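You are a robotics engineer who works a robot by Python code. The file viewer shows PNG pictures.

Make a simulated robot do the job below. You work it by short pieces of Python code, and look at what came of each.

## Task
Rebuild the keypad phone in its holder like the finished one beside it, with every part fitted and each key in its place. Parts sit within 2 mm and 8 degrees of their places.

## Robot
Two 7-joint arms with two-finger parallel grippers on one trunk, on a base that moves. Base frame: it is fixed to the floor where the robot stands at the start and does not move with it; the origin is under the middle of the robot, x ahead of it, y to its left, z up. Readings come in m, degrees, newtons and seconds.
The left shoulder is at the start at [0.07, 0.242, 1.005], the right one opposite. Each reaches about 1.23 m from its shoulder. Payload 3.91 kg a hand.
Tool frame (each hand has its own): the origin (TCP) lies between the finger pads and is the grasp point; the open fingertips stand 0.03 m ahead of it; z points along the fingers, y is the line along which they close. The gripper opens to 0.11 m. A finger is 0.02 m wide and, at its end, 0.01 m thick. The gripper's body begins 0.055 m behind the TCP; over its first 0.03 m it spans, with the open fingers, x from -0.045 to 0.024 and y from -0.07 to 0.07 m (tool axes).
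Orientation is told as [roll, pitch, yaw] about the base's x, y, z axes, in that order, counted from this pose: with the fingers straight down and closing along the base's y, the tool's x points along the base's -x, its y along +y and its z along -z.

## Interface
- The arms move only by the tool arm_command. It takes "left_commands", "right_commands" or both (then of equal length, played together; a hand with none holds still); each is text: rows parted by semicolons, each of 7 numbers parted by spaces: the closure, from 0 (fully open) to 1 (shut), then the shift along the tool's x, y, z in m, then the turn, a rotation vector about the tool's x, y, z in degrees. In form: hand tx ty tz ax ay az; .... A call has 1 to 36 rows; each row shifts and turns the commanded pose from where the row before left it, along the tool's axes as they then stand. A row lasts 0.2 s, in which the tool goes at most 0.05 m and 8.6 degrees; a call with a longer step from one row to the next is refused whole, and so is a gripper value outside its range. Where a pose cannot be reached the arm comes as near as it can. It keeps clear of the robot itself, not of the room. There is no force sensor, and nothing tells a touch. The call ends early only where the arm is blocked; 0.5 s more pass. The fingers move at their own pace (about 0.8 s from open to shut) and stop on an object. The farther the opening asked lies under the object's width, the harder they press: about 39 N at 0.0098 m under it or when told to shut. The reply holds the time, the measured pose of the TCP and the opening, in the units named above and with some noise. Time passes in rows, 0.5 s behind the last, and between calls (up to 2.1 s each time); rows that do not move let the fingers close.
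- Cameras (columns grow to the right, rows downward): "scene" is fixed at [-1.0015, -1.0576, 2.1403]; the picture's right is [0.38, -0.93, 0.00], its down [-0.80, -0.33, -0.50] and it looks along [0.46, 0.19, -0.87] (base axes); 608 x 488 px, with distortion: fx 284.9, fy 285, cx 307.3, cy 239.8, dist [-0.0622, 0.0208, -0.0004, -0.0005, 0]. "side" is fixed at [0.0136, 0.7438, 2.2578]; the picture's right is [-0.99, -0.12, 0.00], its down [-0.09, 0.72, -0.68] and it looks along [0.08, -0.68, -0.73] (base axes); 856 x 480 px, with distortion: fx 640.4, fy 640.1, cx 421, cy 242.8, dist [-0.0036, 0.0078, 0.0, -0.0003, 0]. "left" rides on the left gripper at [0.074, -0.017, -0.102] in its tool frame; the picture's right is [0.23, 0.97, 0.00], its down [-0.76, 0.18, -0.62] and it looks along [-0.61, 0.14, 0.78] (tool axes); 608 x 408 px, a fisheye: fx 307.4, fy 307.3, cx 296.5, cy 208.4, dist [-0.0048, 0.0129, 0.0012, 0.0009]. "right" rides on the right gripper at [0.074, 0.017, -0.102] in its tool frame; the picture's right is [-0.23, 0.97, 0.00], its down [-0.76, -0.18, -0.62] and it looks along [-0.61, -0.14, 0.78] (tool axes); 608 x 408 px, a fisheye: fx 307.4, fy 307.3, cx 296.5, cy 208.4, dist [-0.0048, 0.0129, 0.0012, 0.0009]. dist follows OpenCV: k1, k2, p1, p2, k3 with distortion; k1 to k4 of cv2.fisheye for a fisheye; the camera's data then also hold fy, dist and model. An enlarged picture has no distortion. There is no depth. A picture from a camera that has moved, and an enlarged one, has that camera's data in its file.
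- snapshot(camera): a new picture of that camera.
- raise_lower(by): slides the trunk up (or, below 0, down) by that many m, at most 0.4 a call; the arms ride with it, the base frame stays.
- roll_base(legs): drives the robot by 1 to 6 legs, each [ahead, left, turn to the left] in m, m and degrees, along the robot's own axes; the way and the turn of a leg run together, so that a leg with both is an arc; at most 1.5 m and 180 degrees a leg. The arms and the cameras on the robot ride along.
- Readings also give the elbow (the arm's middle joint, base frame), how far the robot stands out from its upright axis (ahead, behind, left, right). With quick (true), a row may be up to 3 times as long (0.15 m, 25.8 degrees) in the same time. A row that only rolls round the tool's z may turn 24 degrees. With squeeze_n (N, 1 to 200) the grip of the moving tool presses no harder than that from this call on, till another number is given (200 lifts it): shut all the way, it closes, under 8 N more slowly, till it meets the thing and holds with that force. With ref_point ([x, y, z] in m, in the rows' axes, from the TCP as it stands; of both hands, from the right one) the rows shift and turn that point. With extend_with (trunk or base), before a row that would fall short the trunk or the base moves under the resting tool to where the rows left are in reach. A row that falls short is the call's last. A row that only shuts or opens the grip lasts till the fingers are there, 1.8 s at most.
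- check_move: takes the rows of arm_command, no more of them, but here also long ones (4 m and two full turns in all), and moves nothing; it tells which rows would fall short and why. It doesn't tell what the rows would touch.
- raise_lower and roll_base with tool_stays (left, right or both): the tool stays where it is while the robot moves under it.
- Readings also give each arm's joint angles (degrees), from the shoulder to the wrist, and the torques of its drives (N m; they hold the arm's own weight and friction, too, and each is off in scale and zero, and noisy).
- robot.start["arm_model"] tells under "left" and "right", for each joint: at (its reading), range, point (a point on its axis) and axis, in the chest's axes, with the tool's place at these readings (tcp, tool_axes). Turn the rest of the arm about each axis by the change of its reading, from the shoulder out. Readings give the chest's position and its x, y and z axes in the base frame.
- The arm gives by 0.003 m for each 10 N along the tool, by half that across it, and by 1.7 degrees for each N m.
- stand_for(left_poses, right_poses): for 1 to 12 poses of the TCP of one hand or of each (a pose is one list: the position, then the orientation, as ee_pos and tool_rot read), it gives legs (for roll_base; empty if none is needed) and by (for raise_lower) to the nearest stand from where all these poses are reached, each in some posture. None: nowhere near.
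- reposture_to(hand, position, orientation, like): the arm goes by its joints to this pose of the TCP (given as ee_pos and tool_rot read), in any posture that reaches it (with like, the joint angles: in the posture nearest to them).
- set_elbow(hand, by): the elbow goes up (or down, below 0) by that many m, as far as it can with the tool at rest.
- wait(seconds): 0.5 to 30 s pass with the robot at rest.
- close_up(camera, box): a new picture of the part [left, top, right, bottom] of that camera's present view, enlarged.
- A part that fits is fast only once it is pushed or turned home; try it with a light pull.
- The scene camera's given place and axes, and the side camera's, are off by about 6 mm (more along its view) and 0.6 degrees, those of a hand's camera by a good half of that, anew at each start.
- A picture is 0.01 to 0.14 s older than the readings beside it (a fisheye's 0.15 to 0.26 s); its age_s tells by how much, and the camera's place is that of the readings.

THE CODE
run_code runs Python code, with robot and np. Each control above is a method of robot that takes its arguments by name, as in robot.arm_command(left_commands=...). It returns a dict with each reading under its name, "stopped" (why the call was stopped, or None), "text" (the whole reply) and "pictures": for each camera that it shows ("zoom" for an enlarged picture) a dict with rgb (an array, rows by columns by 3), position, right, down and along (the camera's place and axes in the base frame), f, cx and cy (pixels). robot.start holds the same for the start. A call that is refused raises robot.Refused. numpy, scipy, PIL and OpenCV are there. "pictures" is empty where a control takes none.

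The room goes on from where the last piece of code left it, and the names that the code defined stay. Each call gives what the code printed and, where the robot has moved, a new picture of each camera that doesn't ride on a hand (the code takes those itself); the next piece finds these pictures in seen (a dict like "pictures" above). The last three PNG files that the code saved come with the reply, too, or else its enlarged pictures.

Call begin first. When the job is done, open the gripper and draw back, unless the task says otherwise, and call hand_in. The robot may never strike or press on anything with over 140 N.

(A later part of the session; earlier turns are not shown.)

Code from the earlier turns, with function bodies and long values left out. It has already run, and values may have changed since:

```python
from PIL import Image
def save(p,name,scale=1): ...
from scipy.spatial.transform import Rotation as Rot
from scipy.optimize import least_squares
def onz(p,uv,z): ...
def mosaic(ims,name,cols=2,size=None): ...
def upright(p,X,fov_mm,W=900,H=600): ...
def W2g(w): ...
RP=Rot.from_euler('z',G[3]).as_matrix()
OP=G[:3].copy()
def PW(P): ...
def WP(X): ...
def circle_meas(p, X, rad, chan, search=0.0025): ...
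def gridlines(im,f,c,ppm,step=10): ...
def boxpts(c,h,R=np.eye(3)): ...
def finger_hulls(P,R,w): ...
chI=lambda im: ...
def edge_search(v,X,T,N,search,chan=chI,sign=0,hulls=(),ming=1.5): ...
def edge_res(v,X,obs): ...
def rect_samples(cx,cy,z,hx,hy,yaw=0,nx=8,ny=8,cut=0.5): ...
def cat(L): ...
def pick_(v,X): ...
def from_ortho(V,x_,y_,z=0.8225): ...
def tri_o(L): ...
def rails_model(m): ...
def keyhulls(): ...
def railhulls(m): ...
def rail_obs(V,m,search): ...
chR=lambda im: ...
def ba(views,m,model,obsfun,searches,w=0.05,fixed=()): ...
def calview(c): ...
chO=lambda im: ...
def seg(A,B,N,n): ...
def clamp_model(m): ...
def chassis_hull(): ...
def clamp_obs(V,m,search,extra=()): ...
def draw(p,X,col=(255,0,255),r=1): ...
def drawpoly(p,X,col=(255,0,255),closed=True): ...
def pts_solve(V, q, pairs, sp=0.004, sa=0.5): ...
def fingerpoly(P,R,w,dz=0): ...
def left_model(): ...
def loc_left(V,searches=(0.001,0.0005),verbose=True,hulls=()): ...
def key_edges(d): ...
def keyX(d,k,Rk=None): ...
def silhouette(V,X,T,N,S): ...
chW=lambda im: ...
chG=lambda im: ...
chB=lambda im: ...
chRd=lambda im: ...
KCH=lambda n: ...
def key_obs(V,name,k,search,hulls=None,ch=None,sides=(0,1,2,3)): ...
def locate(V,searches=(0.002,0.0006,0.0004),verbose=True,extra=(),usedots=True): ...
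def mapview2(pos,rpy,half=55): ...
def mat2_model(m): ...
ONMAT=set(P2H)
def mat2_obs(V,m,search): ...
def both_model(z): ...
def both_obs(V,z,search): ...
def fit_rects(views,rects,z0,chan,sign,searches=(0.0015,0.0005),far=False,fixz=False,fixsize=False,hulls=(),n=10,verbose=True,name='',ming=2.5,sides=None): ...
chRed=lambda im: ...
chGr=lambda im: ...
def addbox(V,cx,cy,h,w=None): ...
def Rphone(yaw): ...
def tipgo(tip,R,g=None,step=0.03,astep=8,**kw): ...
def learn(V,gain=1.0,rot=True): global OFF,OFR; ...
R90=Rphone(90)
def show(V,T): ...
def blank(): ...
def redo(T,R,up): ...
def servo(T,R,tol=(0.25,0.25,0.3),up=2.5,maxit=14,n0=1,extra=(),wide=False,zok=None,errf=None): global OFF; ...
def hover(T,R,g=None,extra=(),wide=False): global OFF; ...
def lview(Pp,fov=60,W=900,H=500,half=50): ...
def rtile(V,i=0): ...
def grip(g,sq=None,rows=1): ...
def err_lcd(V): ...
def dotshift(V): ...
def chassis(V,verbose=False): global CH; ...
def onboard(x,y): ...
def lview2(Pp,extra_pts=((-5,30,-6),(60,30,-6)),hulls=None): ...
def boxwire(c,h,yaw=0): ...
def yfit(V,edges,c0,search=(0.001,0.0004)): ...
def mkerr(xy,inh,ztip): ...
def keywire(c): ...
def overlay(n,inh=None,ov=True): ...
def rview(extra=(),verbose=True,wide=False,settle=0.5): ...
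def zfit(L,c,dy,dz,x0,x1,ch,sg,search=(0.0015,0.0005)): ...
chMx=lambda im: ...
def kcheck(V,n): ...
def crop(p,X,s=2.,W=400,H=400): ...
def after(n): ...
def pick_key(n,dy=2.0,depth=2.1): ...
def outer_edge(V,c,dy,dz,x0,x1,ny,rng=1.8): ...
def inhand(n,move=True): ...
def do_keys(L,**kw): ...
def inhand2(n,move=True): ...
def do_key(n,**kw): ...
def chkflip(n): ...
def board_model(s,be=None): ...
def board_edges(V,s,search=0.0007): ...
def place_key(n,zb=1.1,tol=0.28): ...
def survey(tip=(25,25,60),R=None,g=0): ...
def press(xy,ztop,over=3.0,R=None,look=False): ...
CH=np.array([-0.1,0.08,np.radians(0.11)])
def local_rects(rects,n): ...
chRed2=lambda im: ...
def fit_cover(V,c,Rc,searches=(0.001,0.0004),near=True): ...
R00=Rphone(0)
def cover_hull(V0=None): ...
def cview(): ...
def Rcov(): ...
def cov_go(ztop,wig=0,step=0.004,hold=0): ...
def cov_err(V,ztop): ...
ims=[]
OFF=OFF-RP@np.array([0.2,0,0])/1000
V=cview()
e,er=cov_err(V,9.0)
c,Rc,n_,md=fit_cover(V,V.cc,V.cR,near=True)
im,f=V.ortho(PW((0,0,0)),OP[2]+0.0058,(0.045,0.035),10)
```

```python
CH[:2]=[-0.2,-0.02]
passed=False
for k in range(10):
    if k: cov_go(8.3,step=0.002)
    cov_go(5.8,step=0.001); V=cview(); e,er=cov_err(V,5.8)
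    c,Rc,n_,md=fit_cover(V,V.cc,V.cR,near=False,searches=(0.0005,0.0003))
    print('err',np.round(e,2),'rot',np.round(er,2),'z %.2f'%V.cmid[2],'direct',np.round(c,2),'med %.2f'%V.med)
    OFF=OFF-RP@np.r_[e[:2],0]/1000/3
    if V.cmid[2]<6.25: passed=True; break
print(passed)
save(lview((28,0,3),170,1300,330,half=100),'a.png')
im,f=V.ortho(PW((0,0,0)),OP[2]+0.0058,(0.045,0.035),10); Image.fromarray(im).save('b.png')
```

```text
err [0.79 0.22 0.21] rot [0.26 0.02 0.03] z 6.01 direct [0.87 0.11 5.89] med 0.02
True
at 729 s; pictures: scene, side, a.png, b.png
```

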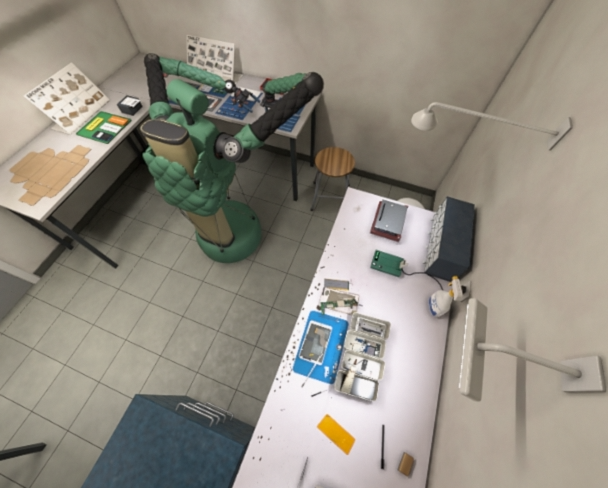

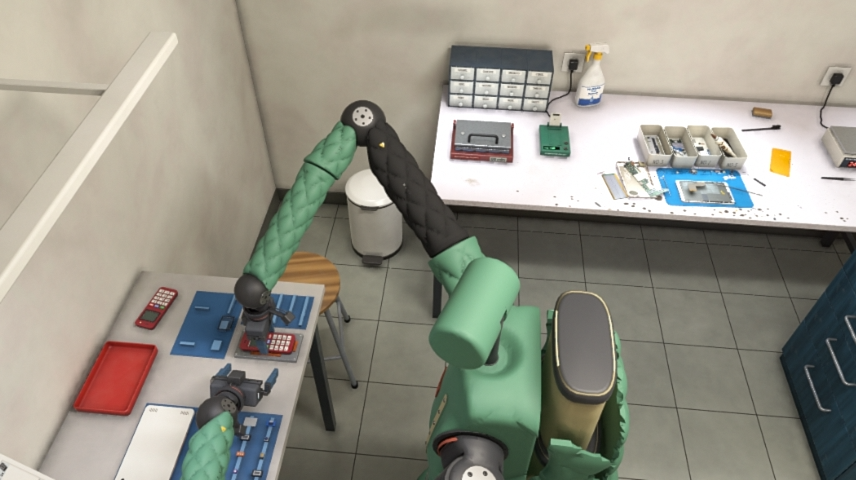

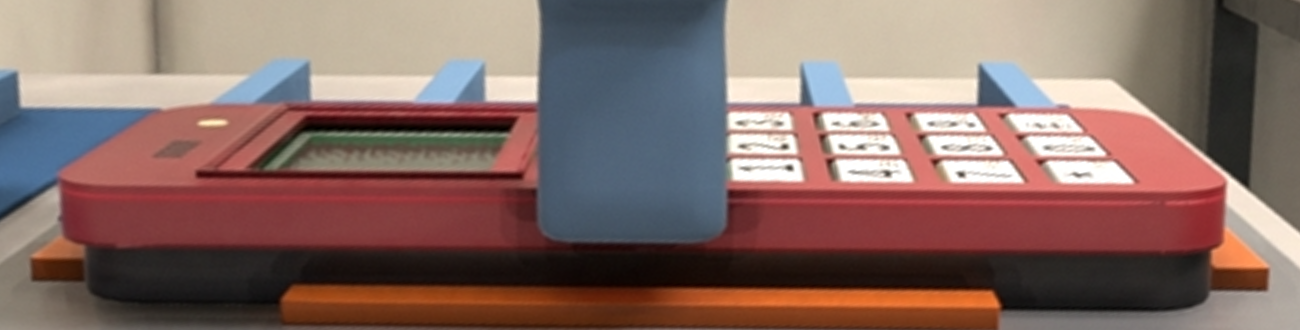

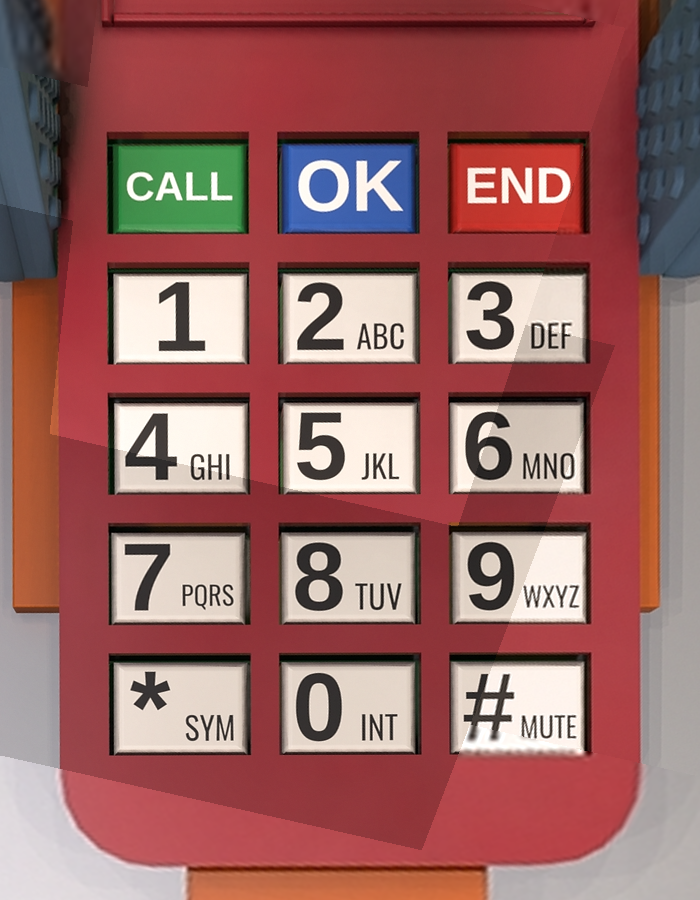

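```python
ims=[]
for zt in (4.2,2.5):
    cov_go(zt,step=0.0006); V=cview(); e,er=cov_err(V,zt)
    c,Rc,n_,md=fit_cover(V,V.cc,V.cR,near=False,searches=(0.0005,0.0003))
    print(zt,'err',np.round(e,2),'rot',np.round(er,2),'z %.2f'%V.cmid[2],'direct',np.round(c,2),np.round(np.degrees(Rot.from_matrix(Rc).as_rotvec()),2),V.r['right_width'])
    ims.append(lview((28,0,3),170,1300,330,half=100))
    if e[2]>1.0: break
mosaic(ims,'a.png',1)
```

```text
4.2 err [-0.07 -0.19  1.05] rot [0.26 0.02 0.01] z 5.25 direct [ 0.11 -0.29  5.13] [-0.06  0.68  0.05] 0.0575
at 730 s; pictures: scene, side, a.png
```

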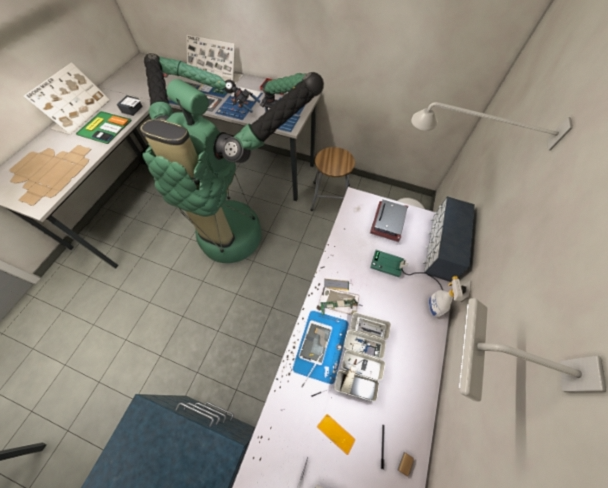

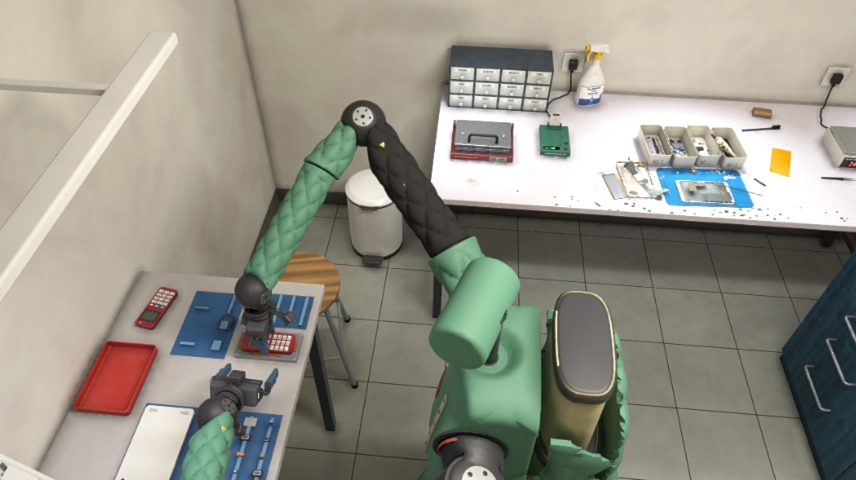

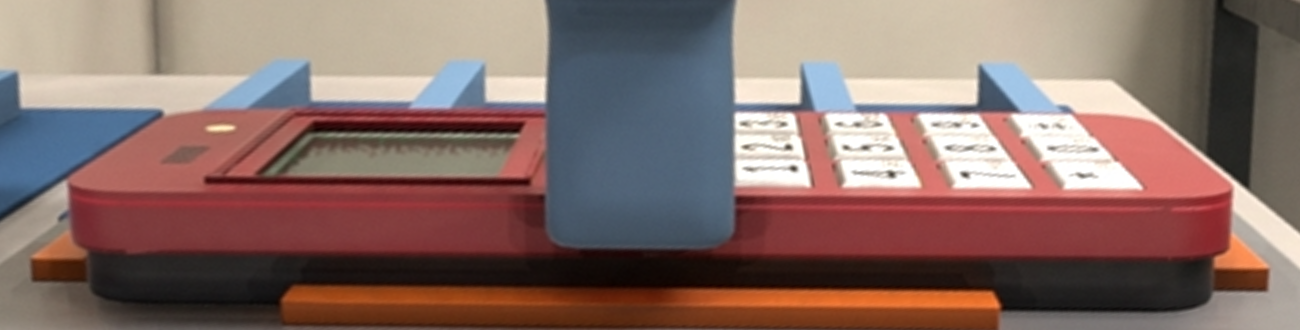

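```python
ims=[]
for zt in (2.6,1.0):
    cov_go(zt,step=0.0006); V=cview(); e,er=cov_err(V,zt)
    c,Rc,n_,md=fit_cover(V,V.cc,V.cR,near=False,searches=(0.0005,0.0003))
    print(zt,'err',np.round(e,2),'rot',np.round(er,2),'z %.2f'%V.cmid[2],'direct',np.round(c,2),np.round(np.degrees(Rot.from_matrix(Rc).as_rotvec()),2),V.r['right_width'])
    ims.append(lview((-10,20,0),85,1200,330,half=50))
ims.append(lview((350,-120,-11),85,1200,330,half=50))
mosaic(ims,'a.png',1)
```

```text
2.6 err [-0.16  0.06  1.93] rot [ 0.21 -0.01  0.02] z 4.53 direct [ 0.31 -0.08  3.36] [-0.82 -0.5   0.23] 0.0575
1.0 err [0.17 0.07 3.5 ] rot [0.19 0.03 0.02] z 4.50 direct [-0.01  0.06  4.38] [ 0.27 -0.39  0.15] 0.0575
at 733 s; pictures: scene, side, a.png
```

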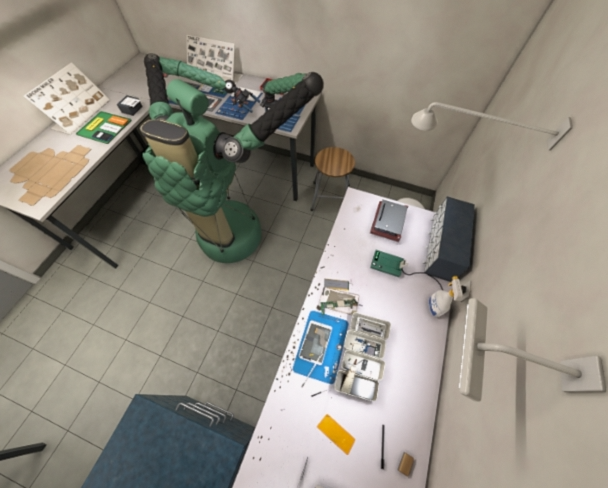

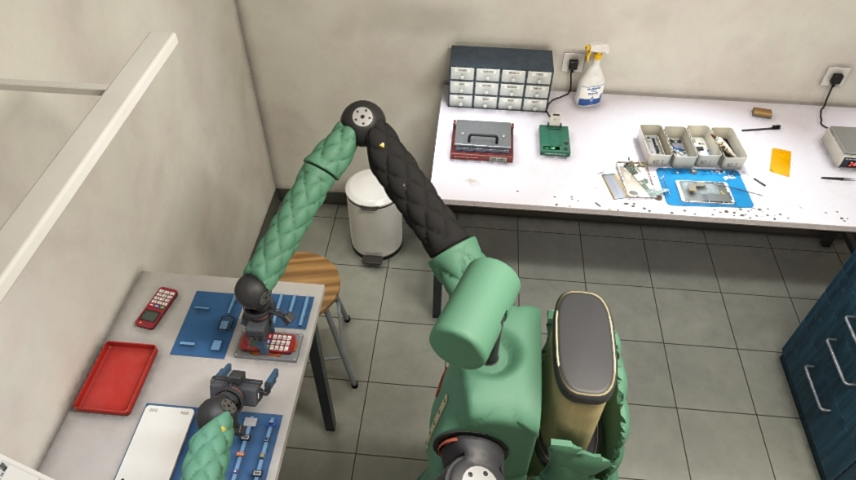

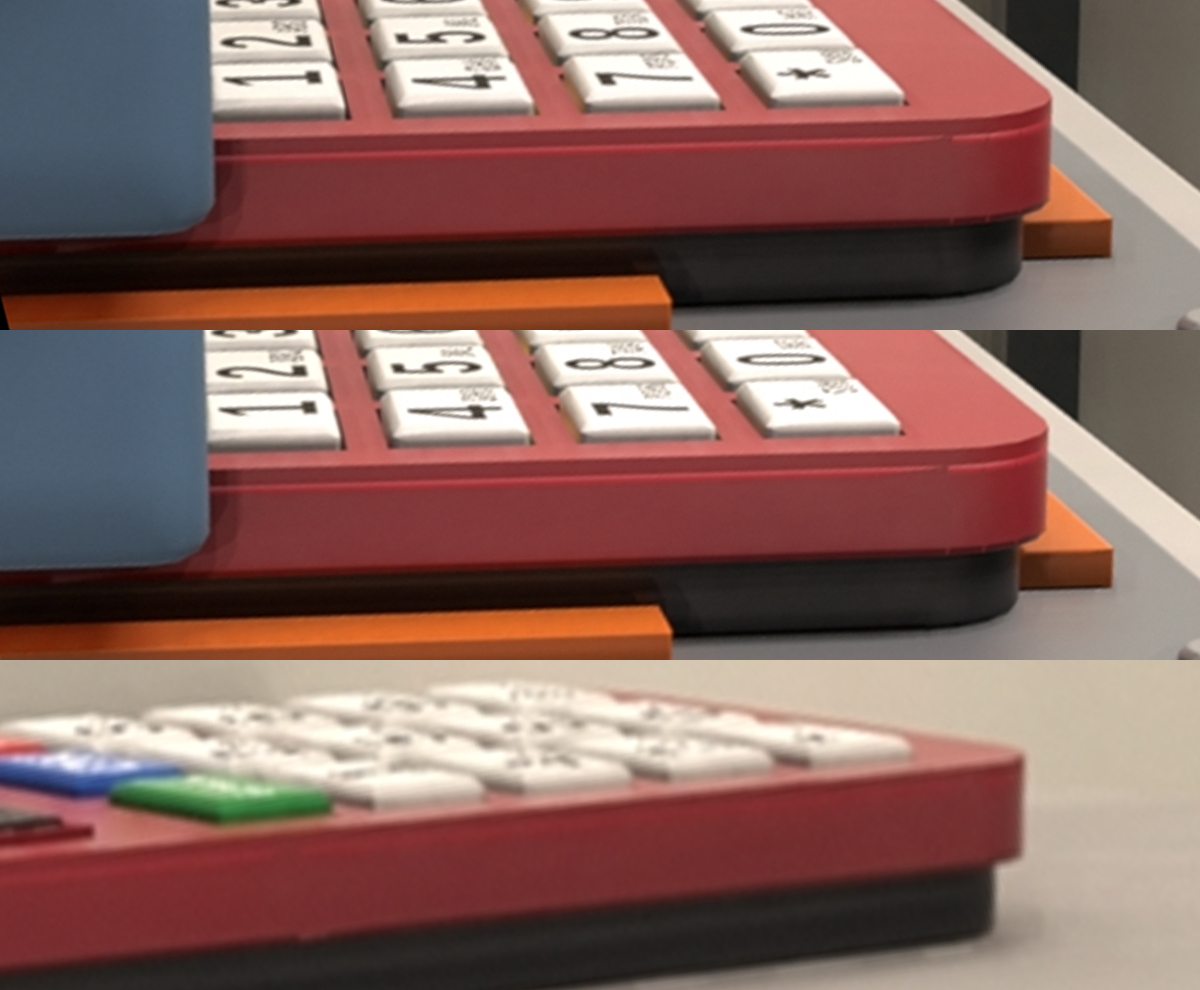

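```python
cov_go(6.3,step=0.001); V=cview(); print('z %.2f'%V.cmid[2],np.round(V.crot,2),V.r['right_width'])
a=lview((-10,20,0),85,1200,330,half=50); b=lview((70,20,0),85,1200,330,half=50)
cov_go(3.0,step=0.0008); V=cview(); print('z %.2f'%V.cmid[2],np.round(V.cmid,2),np.round(V.crot,2))
c=lview((70,20,0),85,1200,330,half=50)
mosaic([a,b,c],'a.png',1)
```

```text
z 6.62 [ 0.25 -0.01  0.11] 0.0575
z 4.50 [27.87  0.45  4.5 ] [0.14 0.04 0.09]
at 737 s; pictures: scene, side, a.png
```

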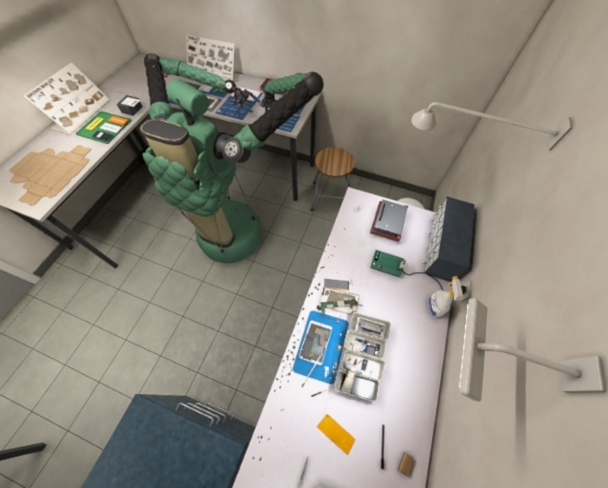

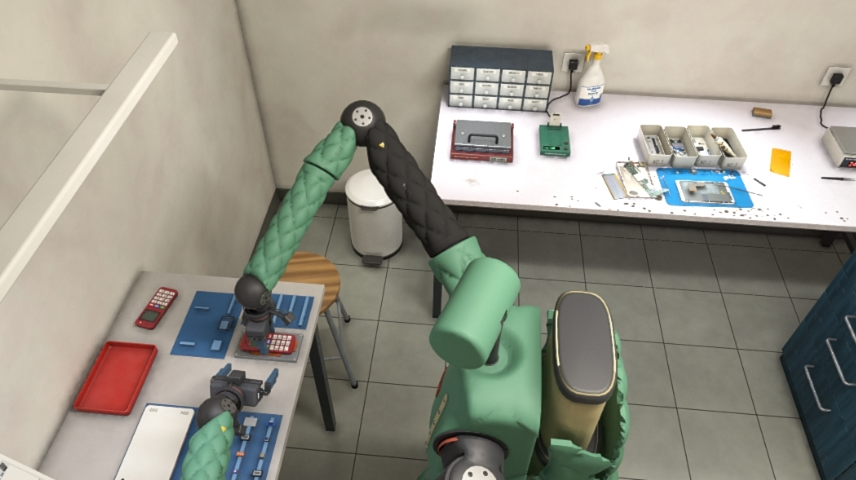

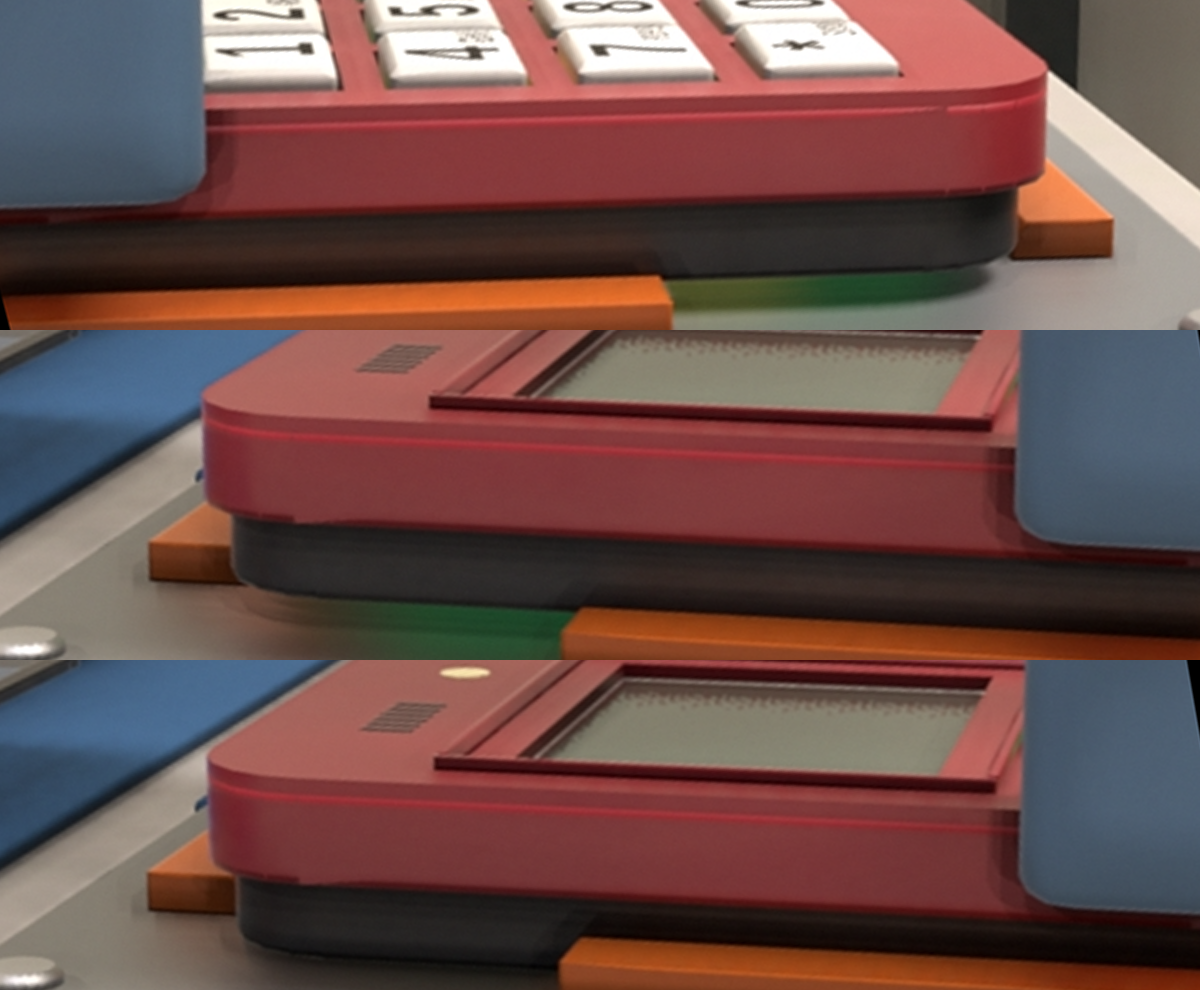

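```python
cov_go(4.2,step=0.0008); grip(W2g(0.068)); tipgo((28,0,10),R00,step=0.004); tipgo((28,0,45),R00)
tipgo((50,20,55),R90,g=0)
COV=1.5; ZOCC=6.0
VS=survey((60,45,55)); VS.add(PW((61,0,5)),50)
print('camera',WP(VS.pos))
zw=fit_rects([VS],[(0,0,14.94,20.03)],(61,0,4.4,0),chRed2,1,fixz=True,name='window',searches=(0.001,0.0005),n=14)
zo=fit_rects([VS],[(0,0,70.2,29.0)],(28,0,4.0,0),chRed2,-1,fixz=True,far=1,name='outer',searches=(0.001,0.0005),n=14)
im,f=VS.ortho(PW((61,0,0)),OP[2]+0.0045,(0.024,0.03),20); Image.fromarray(gridlines(im,f,(61,0),20,5)).save('a.png')
save(lview((61,10,4),60,1200,400,half=50),'b.png')
```

```text
width 0.0676
loc dots 0 edges [164, 87, 83] med 0.050 shift [-1.39  0.28 -0.33] [ 0.08 -0.22 -0.02] tip [60.11 45.14 54.39] sd [0.02 0.03 0.03] rpy [-0.2   0.17 89.98]
camera [ 41.7803 -26.6546 183.7713]
window c [60.88  0.23  4.4 ] yaw 0.17 half [14.82 19.83] n [56] med 0.003
outer c [28.09  0.15  4.  ] yaw 0.21 half [70.22 29.14] n [34] med 0.025
at 744 s; pictures: scene, side, a.png, b.png
```

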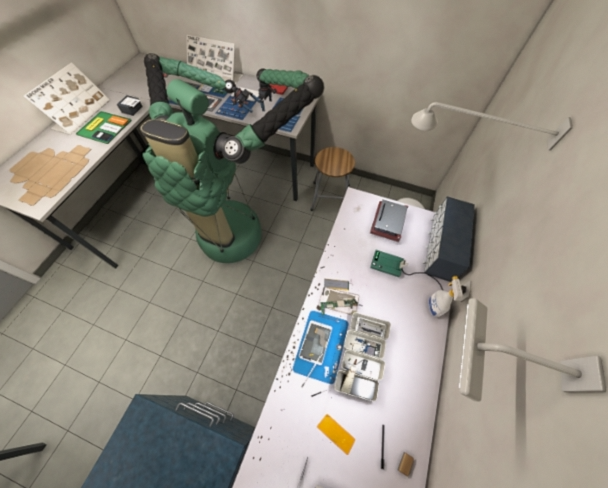

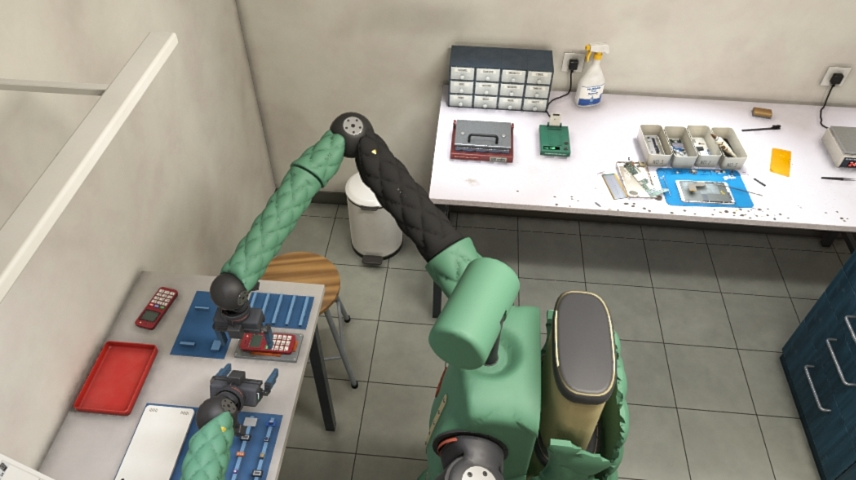

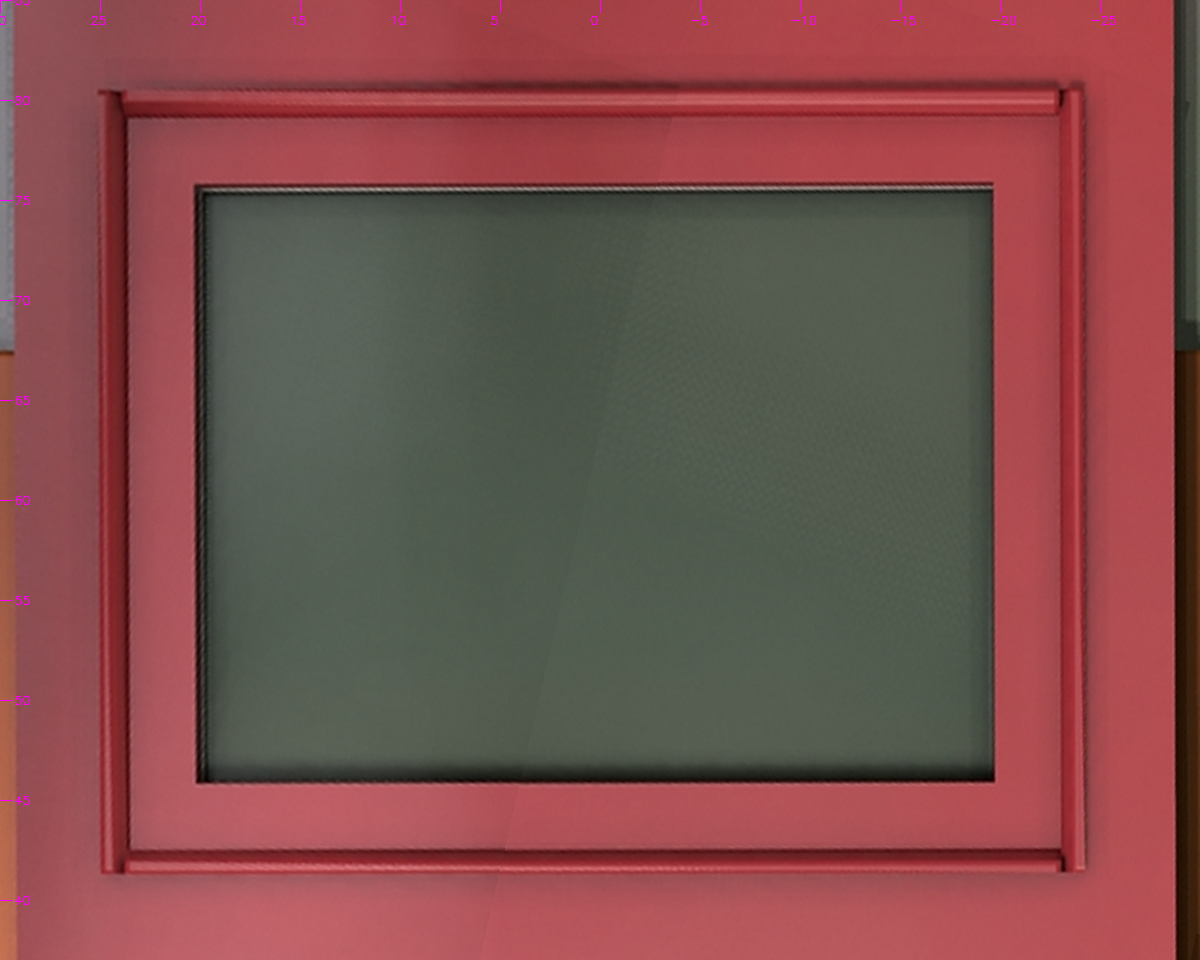

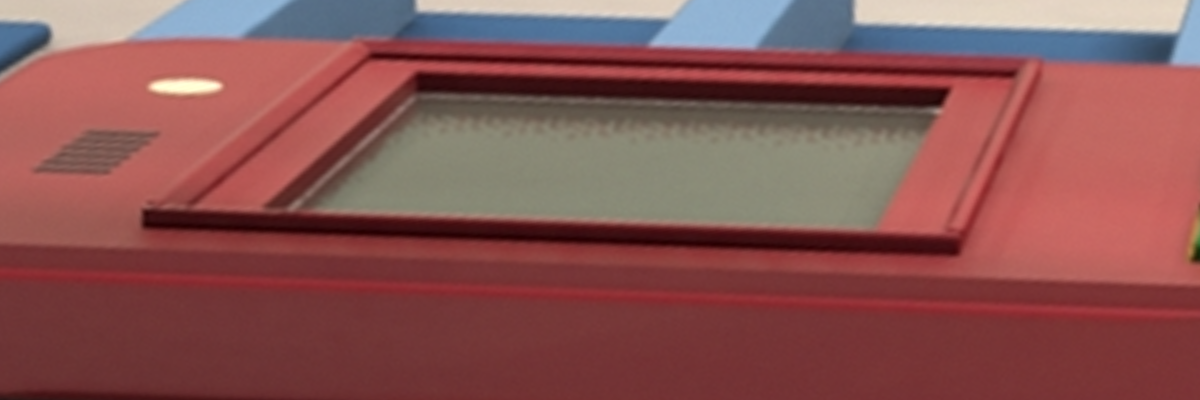

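```python
TW=np.array([163.1,-57.7,-9.0])
tipgo((163,-57,40),R90,g=W2g(0.044))
hover(TW+[0,0,8],R90,wide=True)
V=servo(TW,R90,tol=(0.5,0.6,0.25),wide=True)
a=lview(TW,80,1200,300)
grip(1.0,8); V1=rview(wide=True); addbox(V1,298,160,75); print(V1.r['right_width'])
b=lview(TW,80,1200,300)
tipgo(TW+[0,0,4],R90,step=0.002); tipgo(TW+[0,0,14],R90,step=0.005); ONMAT.discard('lens'); V2=rview(wide=True); addbox(V2,298,160,75); print(V2.r['right_width'])
c=lview(TW+[0,0,12],80,1200,300)
mosaic([a,b,c],'a.png',1); save(V2.t(-1),'b.png')
```

```text
hover err [0.44 0.91 0.19] med 0.04 sd 0.01
  try 0 err [ 0.45 -0.74 -0.71] med 0.04 sd 0.01 rpy [ 0.19  0.18 90.13]
  try 1 err [0.75 0.04 0.13] med 0.04 sd 0.01 rpy [ 0.19  0.18 90.13]
  try 2 err [ 0.23 -0.37 -0.33] med 0.04 sd 0.01 rpy [ 0.19  0.18 90.13]
  try 3 err [-0.04  0.37 -0.47] med 0.04 sd 0.01 rpy [ 0.19  0.19 90.13]
  try 4 err [ 0.69 -0.27  0.15] med 0.04 sd 0.01 rpy [ 0.18  0.18 90.13]
  try 5 err [-0.05  0.18 -0.35] med 0.04 sd 0.01 rpy [ 0.18  0.18 90.13]
  try 6 err [0.24 0.16 0.2 ] med 0.04 sd 0.01 rpy [ 0.19  0.18 90.13]
  width 0.0351
loc dots 0 edges [213, 42, 139] med 0.037 shift [-0.15  1.36 -1.07] [-0.    0.16 -0.06] tip [162.69 -57.87  -8.61] sd [0.01 0.01 0.01] rpy [ 0.35  0.08 90.14]
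0.0351
loc dots 0 edges [245, 56, 149] med 0.038 shift [-0.97  1.66 -0.31] [-0.    0.18 -0.01] tip [162.81 -57.89   5.35] sd [0.01 0.01 0.01] rpy [ 0.33  0.09 90.14]
0.0351
at 761 s; pictures: scene, side, a.png, b.png
```

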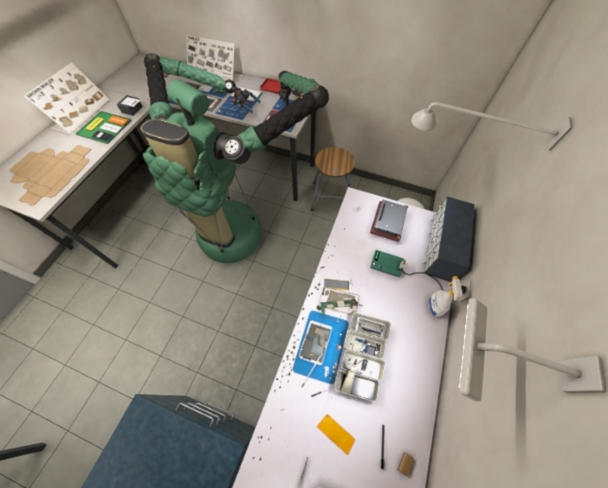

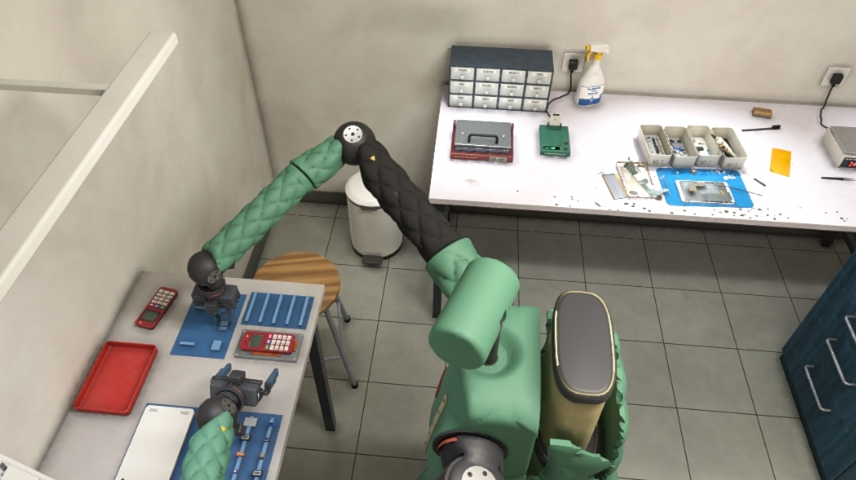

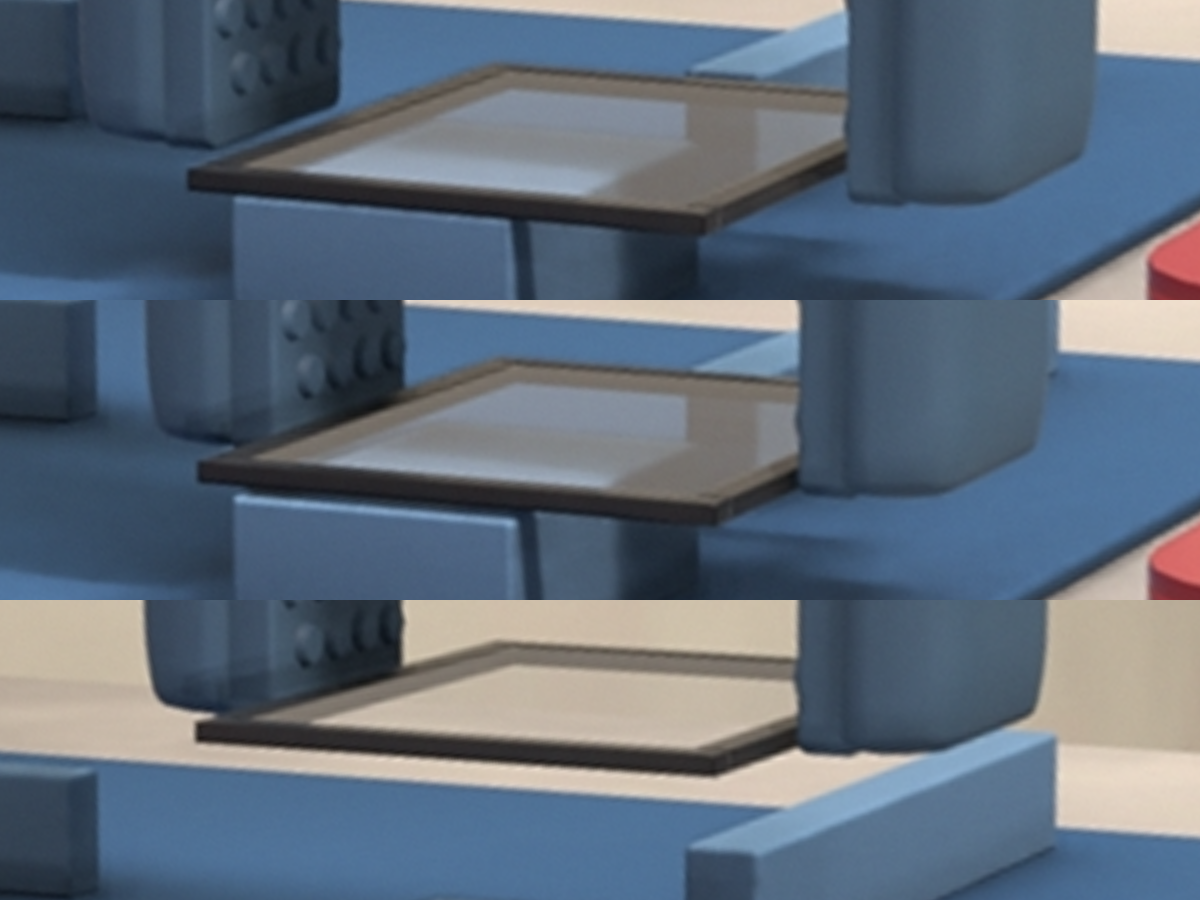

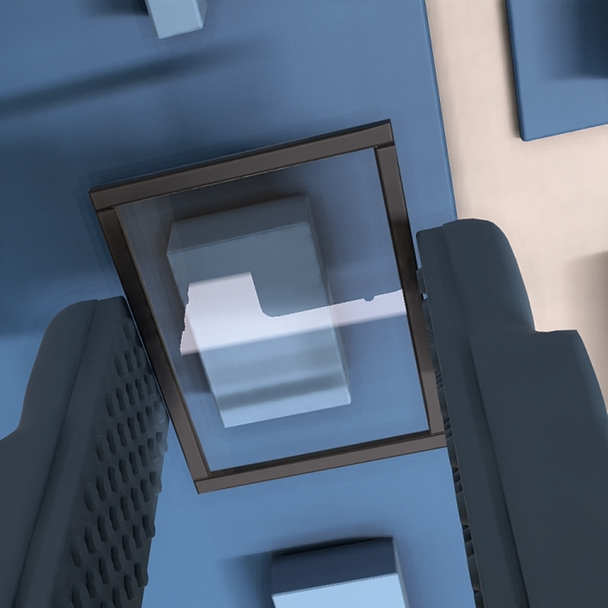

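```python
tipgo((163,-57,30),R90,step=0.01); tipgo((19,66,30),R90,step=0.02); tipgo((19,66,17),R90,step=0.005)
EXTRA=[PW(boxpts([28,0,0],[71,30,6.5]))]
V=rview(); addbox(V,298,160,75); L=lview2(V.tip,extra_pts=((-25,30,-6),(65,30,-6)),hulls=finger_hulls(V.P,V.Rt,0.036)+[PW(boxpts(V.tip+[0,0,0.5],[19,24,2]))]); print(V.r['right_width'])
def lens_model(p):  # centre of the bottom face, tilt about x,y, yaw; half sizes; thickness
    R_=Rot.from_rotvec(np.radians(p[3:6])).as_matrix(); hx,hy,t=p[6:9]; X=[];T=[];N=[];S=[]
    for lev in(0,1):
        for side,(nx,ny) in enumerate([(1,0),(-1,0),(0,1),(0,-1)]):
            for a in np.linspace(-0.9,0.9,20): X.append([nx*hx,a*hy,lev*t] if nx else [a*hx,ny*hy,lev*t]); T.append([abs(ny),abs(nx),0]); N.append([nx,ny,0]); S.append((lev,side))
    return PW(np.array(X)@R_.T+p[:3]),np.array(T,float)@R_.T@RP.T,np.array(N,float)@R_.T@RP.T,np.array(S)
def lens_obs(V,p,s_,hulls,sides=(0,1,2,3),ch=chI):
    X,T,N,S=lens_model(p); fc=((V.pos-X)*N).sum(1); use=np.where(((fc>0)&(S[:,0]==0)|(fc<=0)&(S[:,0]==1))&np.isin(S[:,1],sides))[0]
    o=edge_search(V,X[use],T[use],N[use],s_,ch,1,hulls,ming=4); o[:,0]=use[o[:,0].astype(int)]; return o
p=np.r_[V.tip+[0.1,0.2,0.0],0,0,0,18,23,1.4]; p0=p.copy(); Hh=finger_hulls(V.P,V.Rt,0.0365)
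for s_ in(0.001,0.0005,0.0004):
    o1=lens_obs(V,p,s_,Hh); o2=lens_obs(L,p,s_,[],sides=(2,3),ch=chMx)
    f=lambda p: np.r_[edge_res(V,lens_model(p)[0],o1)/0.04,edge_res(L,lens_model(p)[0],o2)/0.08,(p-p0)*[.3,.3,.3,.5,.5,.5,5,5,10]]
    r=least_squares(f,p,loss='soft_l1'); p=r.x; print(np.round(p[:3]-V.tip,2),np.round(p[3:],2),len(o1),len(o2),np.median(np.abs(r.fun)).round(2))
Rt=RP.T@V.Rt; LIN=Rt.T@(p[:3]-V.tip); LRIN=Rt.T@Rot.from_rotvec(np.radians(p[3:6])).as_matrix(); LP=p.copy()
q=upright(L.t(0),PW(V.tip),55,1100,350); pr=rtile(V,-1); X=lens_model(p)[0]; draw(q,X[o2[:,0].astype(int)]); draw(pr,X[o1[:,0].astype(int)])
save(q,'a.png'); save(pr,'b.png',1.3)
```

```text
loc dots 0 edges [45, 23] med 0.013 shift [-2.03 -0.51 -0.37] [ 0.03 -0.11 -0.11] tip [18.48 66.04 17.42] sd [0.07 0.05 0.14] rpy [ 0.1   0.13 90.18]
left n 78 med 0.015 [-0.1086 -0.98   -0.8709] [-0.1552 -0.0641 -0.0388]
0.0351
[ 0.13 -0.61 -0.24] [ 0.13 -0.06  0.47 18.01 22.95  1.39] 51 40 0.14
[ 0.14 -0.61 -0.25] [ 0.13 -0.06  0.47 18.   22.95  1.39] 53 40 0.14
[ 0.14 -0.61 -0.25] [ 0.13 -0.06  0.47 18.   22.95  1.39] 53 40 0.15
at 766 s; pictures: scene, side, a.png, b.png
```

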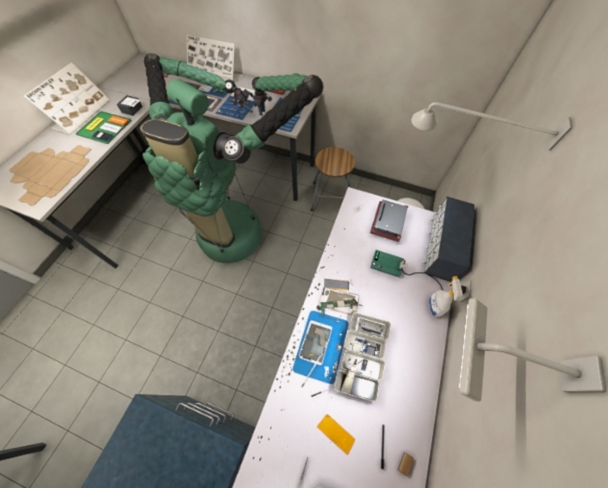

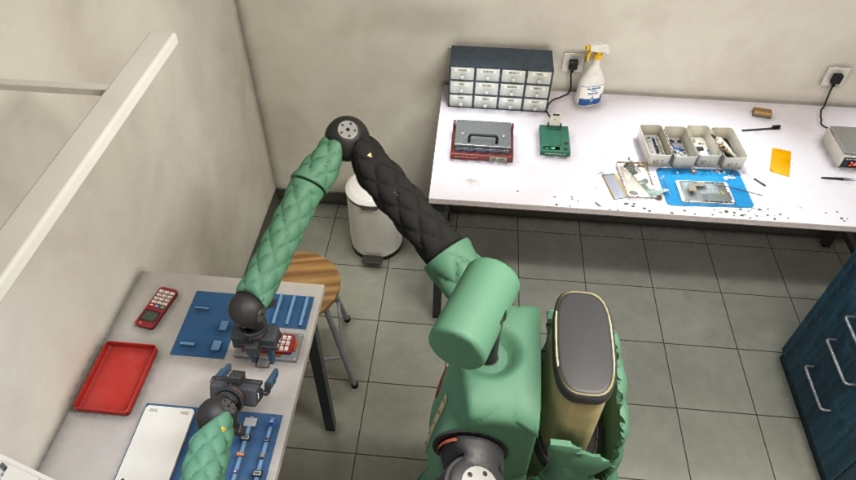

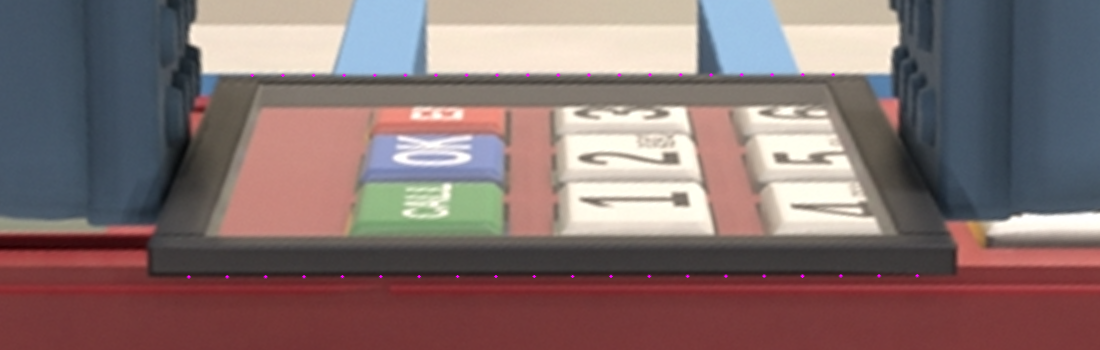

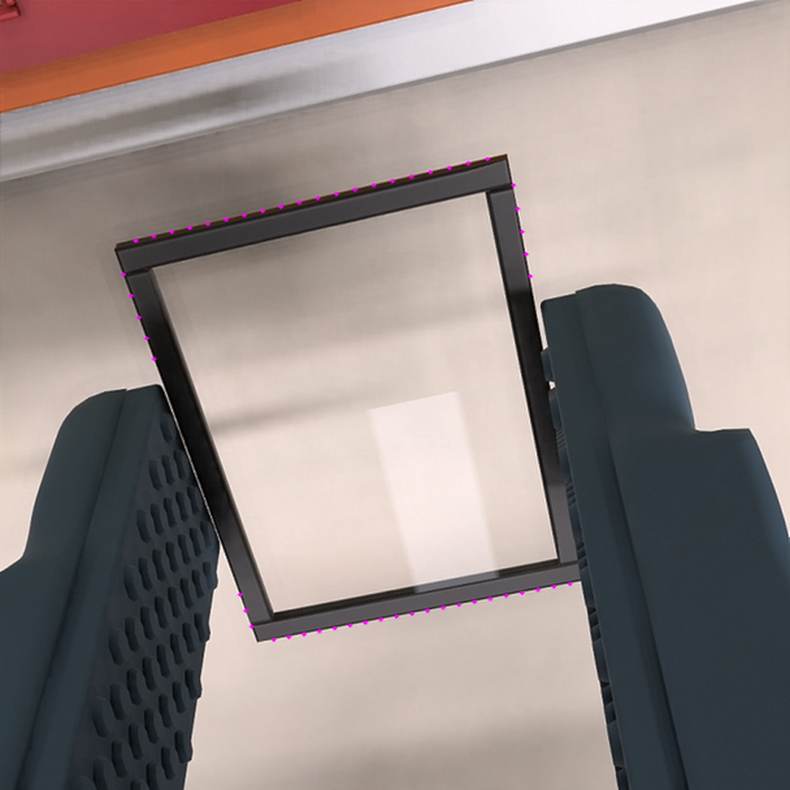

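```python
def leddot(V):
    X=PW((87.5,-12.7,4.55)); i=V.best(X+np.array([[.003,.003,0],[-.003,-.003,0]]),5)
    if i is None: return None
    m=circle_meas(V.t(i),X,0.002,lambda im: im[...,1],0.0012)
    return None if m is None else WP(onz(V.t(i),m[0],X[2])[0])[:2]
D0=leddot(VS); print('dot',D0)
RC=np.array([60.86,0.26]); ZT=6.0
def err_lens(V):
    d=leddot(V); sh=np.zeros(2) if d is None or D0 is None else d-D0
    Rt=RP.T@V.Rt; c=V.tip+Rt@LIN; V.lyaw=np.degrees(Rot.from_matrix(Rt@LRIN).as_rotvec()); V.sh=sh if d is not None else None
    print('     phone shift',None if d is None else np.round(sh,2),'lens rot',np.round(V.lyaw,2))
    return np.r_[c[:2]-RC-sh,V.tip[2]-ZT]
RL=Rphone(89.75); TT=np.r_[RC-[0.14,-0.61],ZT]
tipgo((19,66,25),RL); tipgo((*TT[:2],25),RL,step=0.02); hover(TT+[0,0,6],RL); hover(TT+[0,0,2.5],RL)
V=servo(TT,RL,tol=(0.15,0.15,0.35),errf=err_lens,up=2.2,maxit=20,n0=2); addbox(V,298,160,75)
save(lview((61,10,5),70,1200,350,half=50),'a.png'); save(V.t(-1),'b.png',1.3)
```

```text
dot [ 87.4   -12.649]
  hover err [-1.01  0.12 -0.19] med 0.03 sd 0.06
  hover err [0.44 0.14 0.07] med 0.04 sd 0.06
     phone shift None lens rot [ 0.69 -0.34 -0.05]
  try 0 err [ 0.2  -0.15  0.47] med 0.02 sd 0.06 rpy [-0.18 -0.43 89.66]
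     phone shift None lens rot [ 0.69 -0.32 -0.05]
  try 1 err [0.34 0.23 0.42] med 0.02 sd 0.06 rpy [-0.16 -0.44 89.66]
     phone shift None lens rot [ 0.27 -0.77 -0.05]
  try 2 err [-0.46  0.18  0.07] med 0.03 sd 0.06 rpy [-0.61 -0.01 89.65]
     phone shift None lens rot [ 0.7  -0.32 -0.05]
  try 3 err [0.44 0.   0.39] med 0.02 sd 0.06 rpy [-0.15 -0.45 89.66]
     phone shift None lens rot [ 0.25 -0.75 -0.05]
  try 4 err [-0.42  0.07 -0.03] med 0.04 sd 0.06 rpy [-0.59  0.   89.66]
     phone shift None lens rot [ 0.61 -0.42 -0.06]
  try 5 err [-0.05 -0.84  0.31] med 0.03 sd 0.07 rpy [-0.25 -0.36 89.65]
     phone shift None lens rot [ 0.4  -0.57 -0.06]
  try 6 err [ 0.44 -0.81  0.06] med 0.04 sd 0.06 rpy [-0.4  -0.14 89.65]
     phone shift None lens rot [ 0.43 -0.57 -0.07]
  try 7 err [-0.09 -0.8   0.08] med 0.04 sd 0.07 rpy [-0.41 -0.18 89.64]
     phone shift None lens rot [ 0.7  -0.32 -0.06]
  try 8 err [ 0.17 -0.32  0.3 ] med 0.02 sd 0.06 rpy [-0.16 -0.44 89.65]
     phone shift None lens rot [ 0.24 -0.66 -0.06]
  try 9 err [ 0.25 -0.16 -0.07] med 0.04 sd 0.06 rpy [-0.5   0.01 89.65]
     phone shift None lens rot [ 0.68 -0.35 -0.04]
  try 10 err [ 0.21 -0.59  0.35] med 0.02 sd 0.06 rpy [-0.19 -0.42 89.67]
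     phone shift None lens rot [ 0.25 -0.73 -0.05]
  try 11 err [-0.73  0.19 -0.08] med 0.04 sd 0.06 rpy [-0.57  0.   89.66]
     phone shift None lens rot [ 0.32 -0.71 -0.07]
  try 12 err [-0.14  0.02 -0.09] med 0.03 sd 0.06 rpy [-0.54 -0.07 89.64]
at 789 s; pictures: scene, side, a.png, b.png
```

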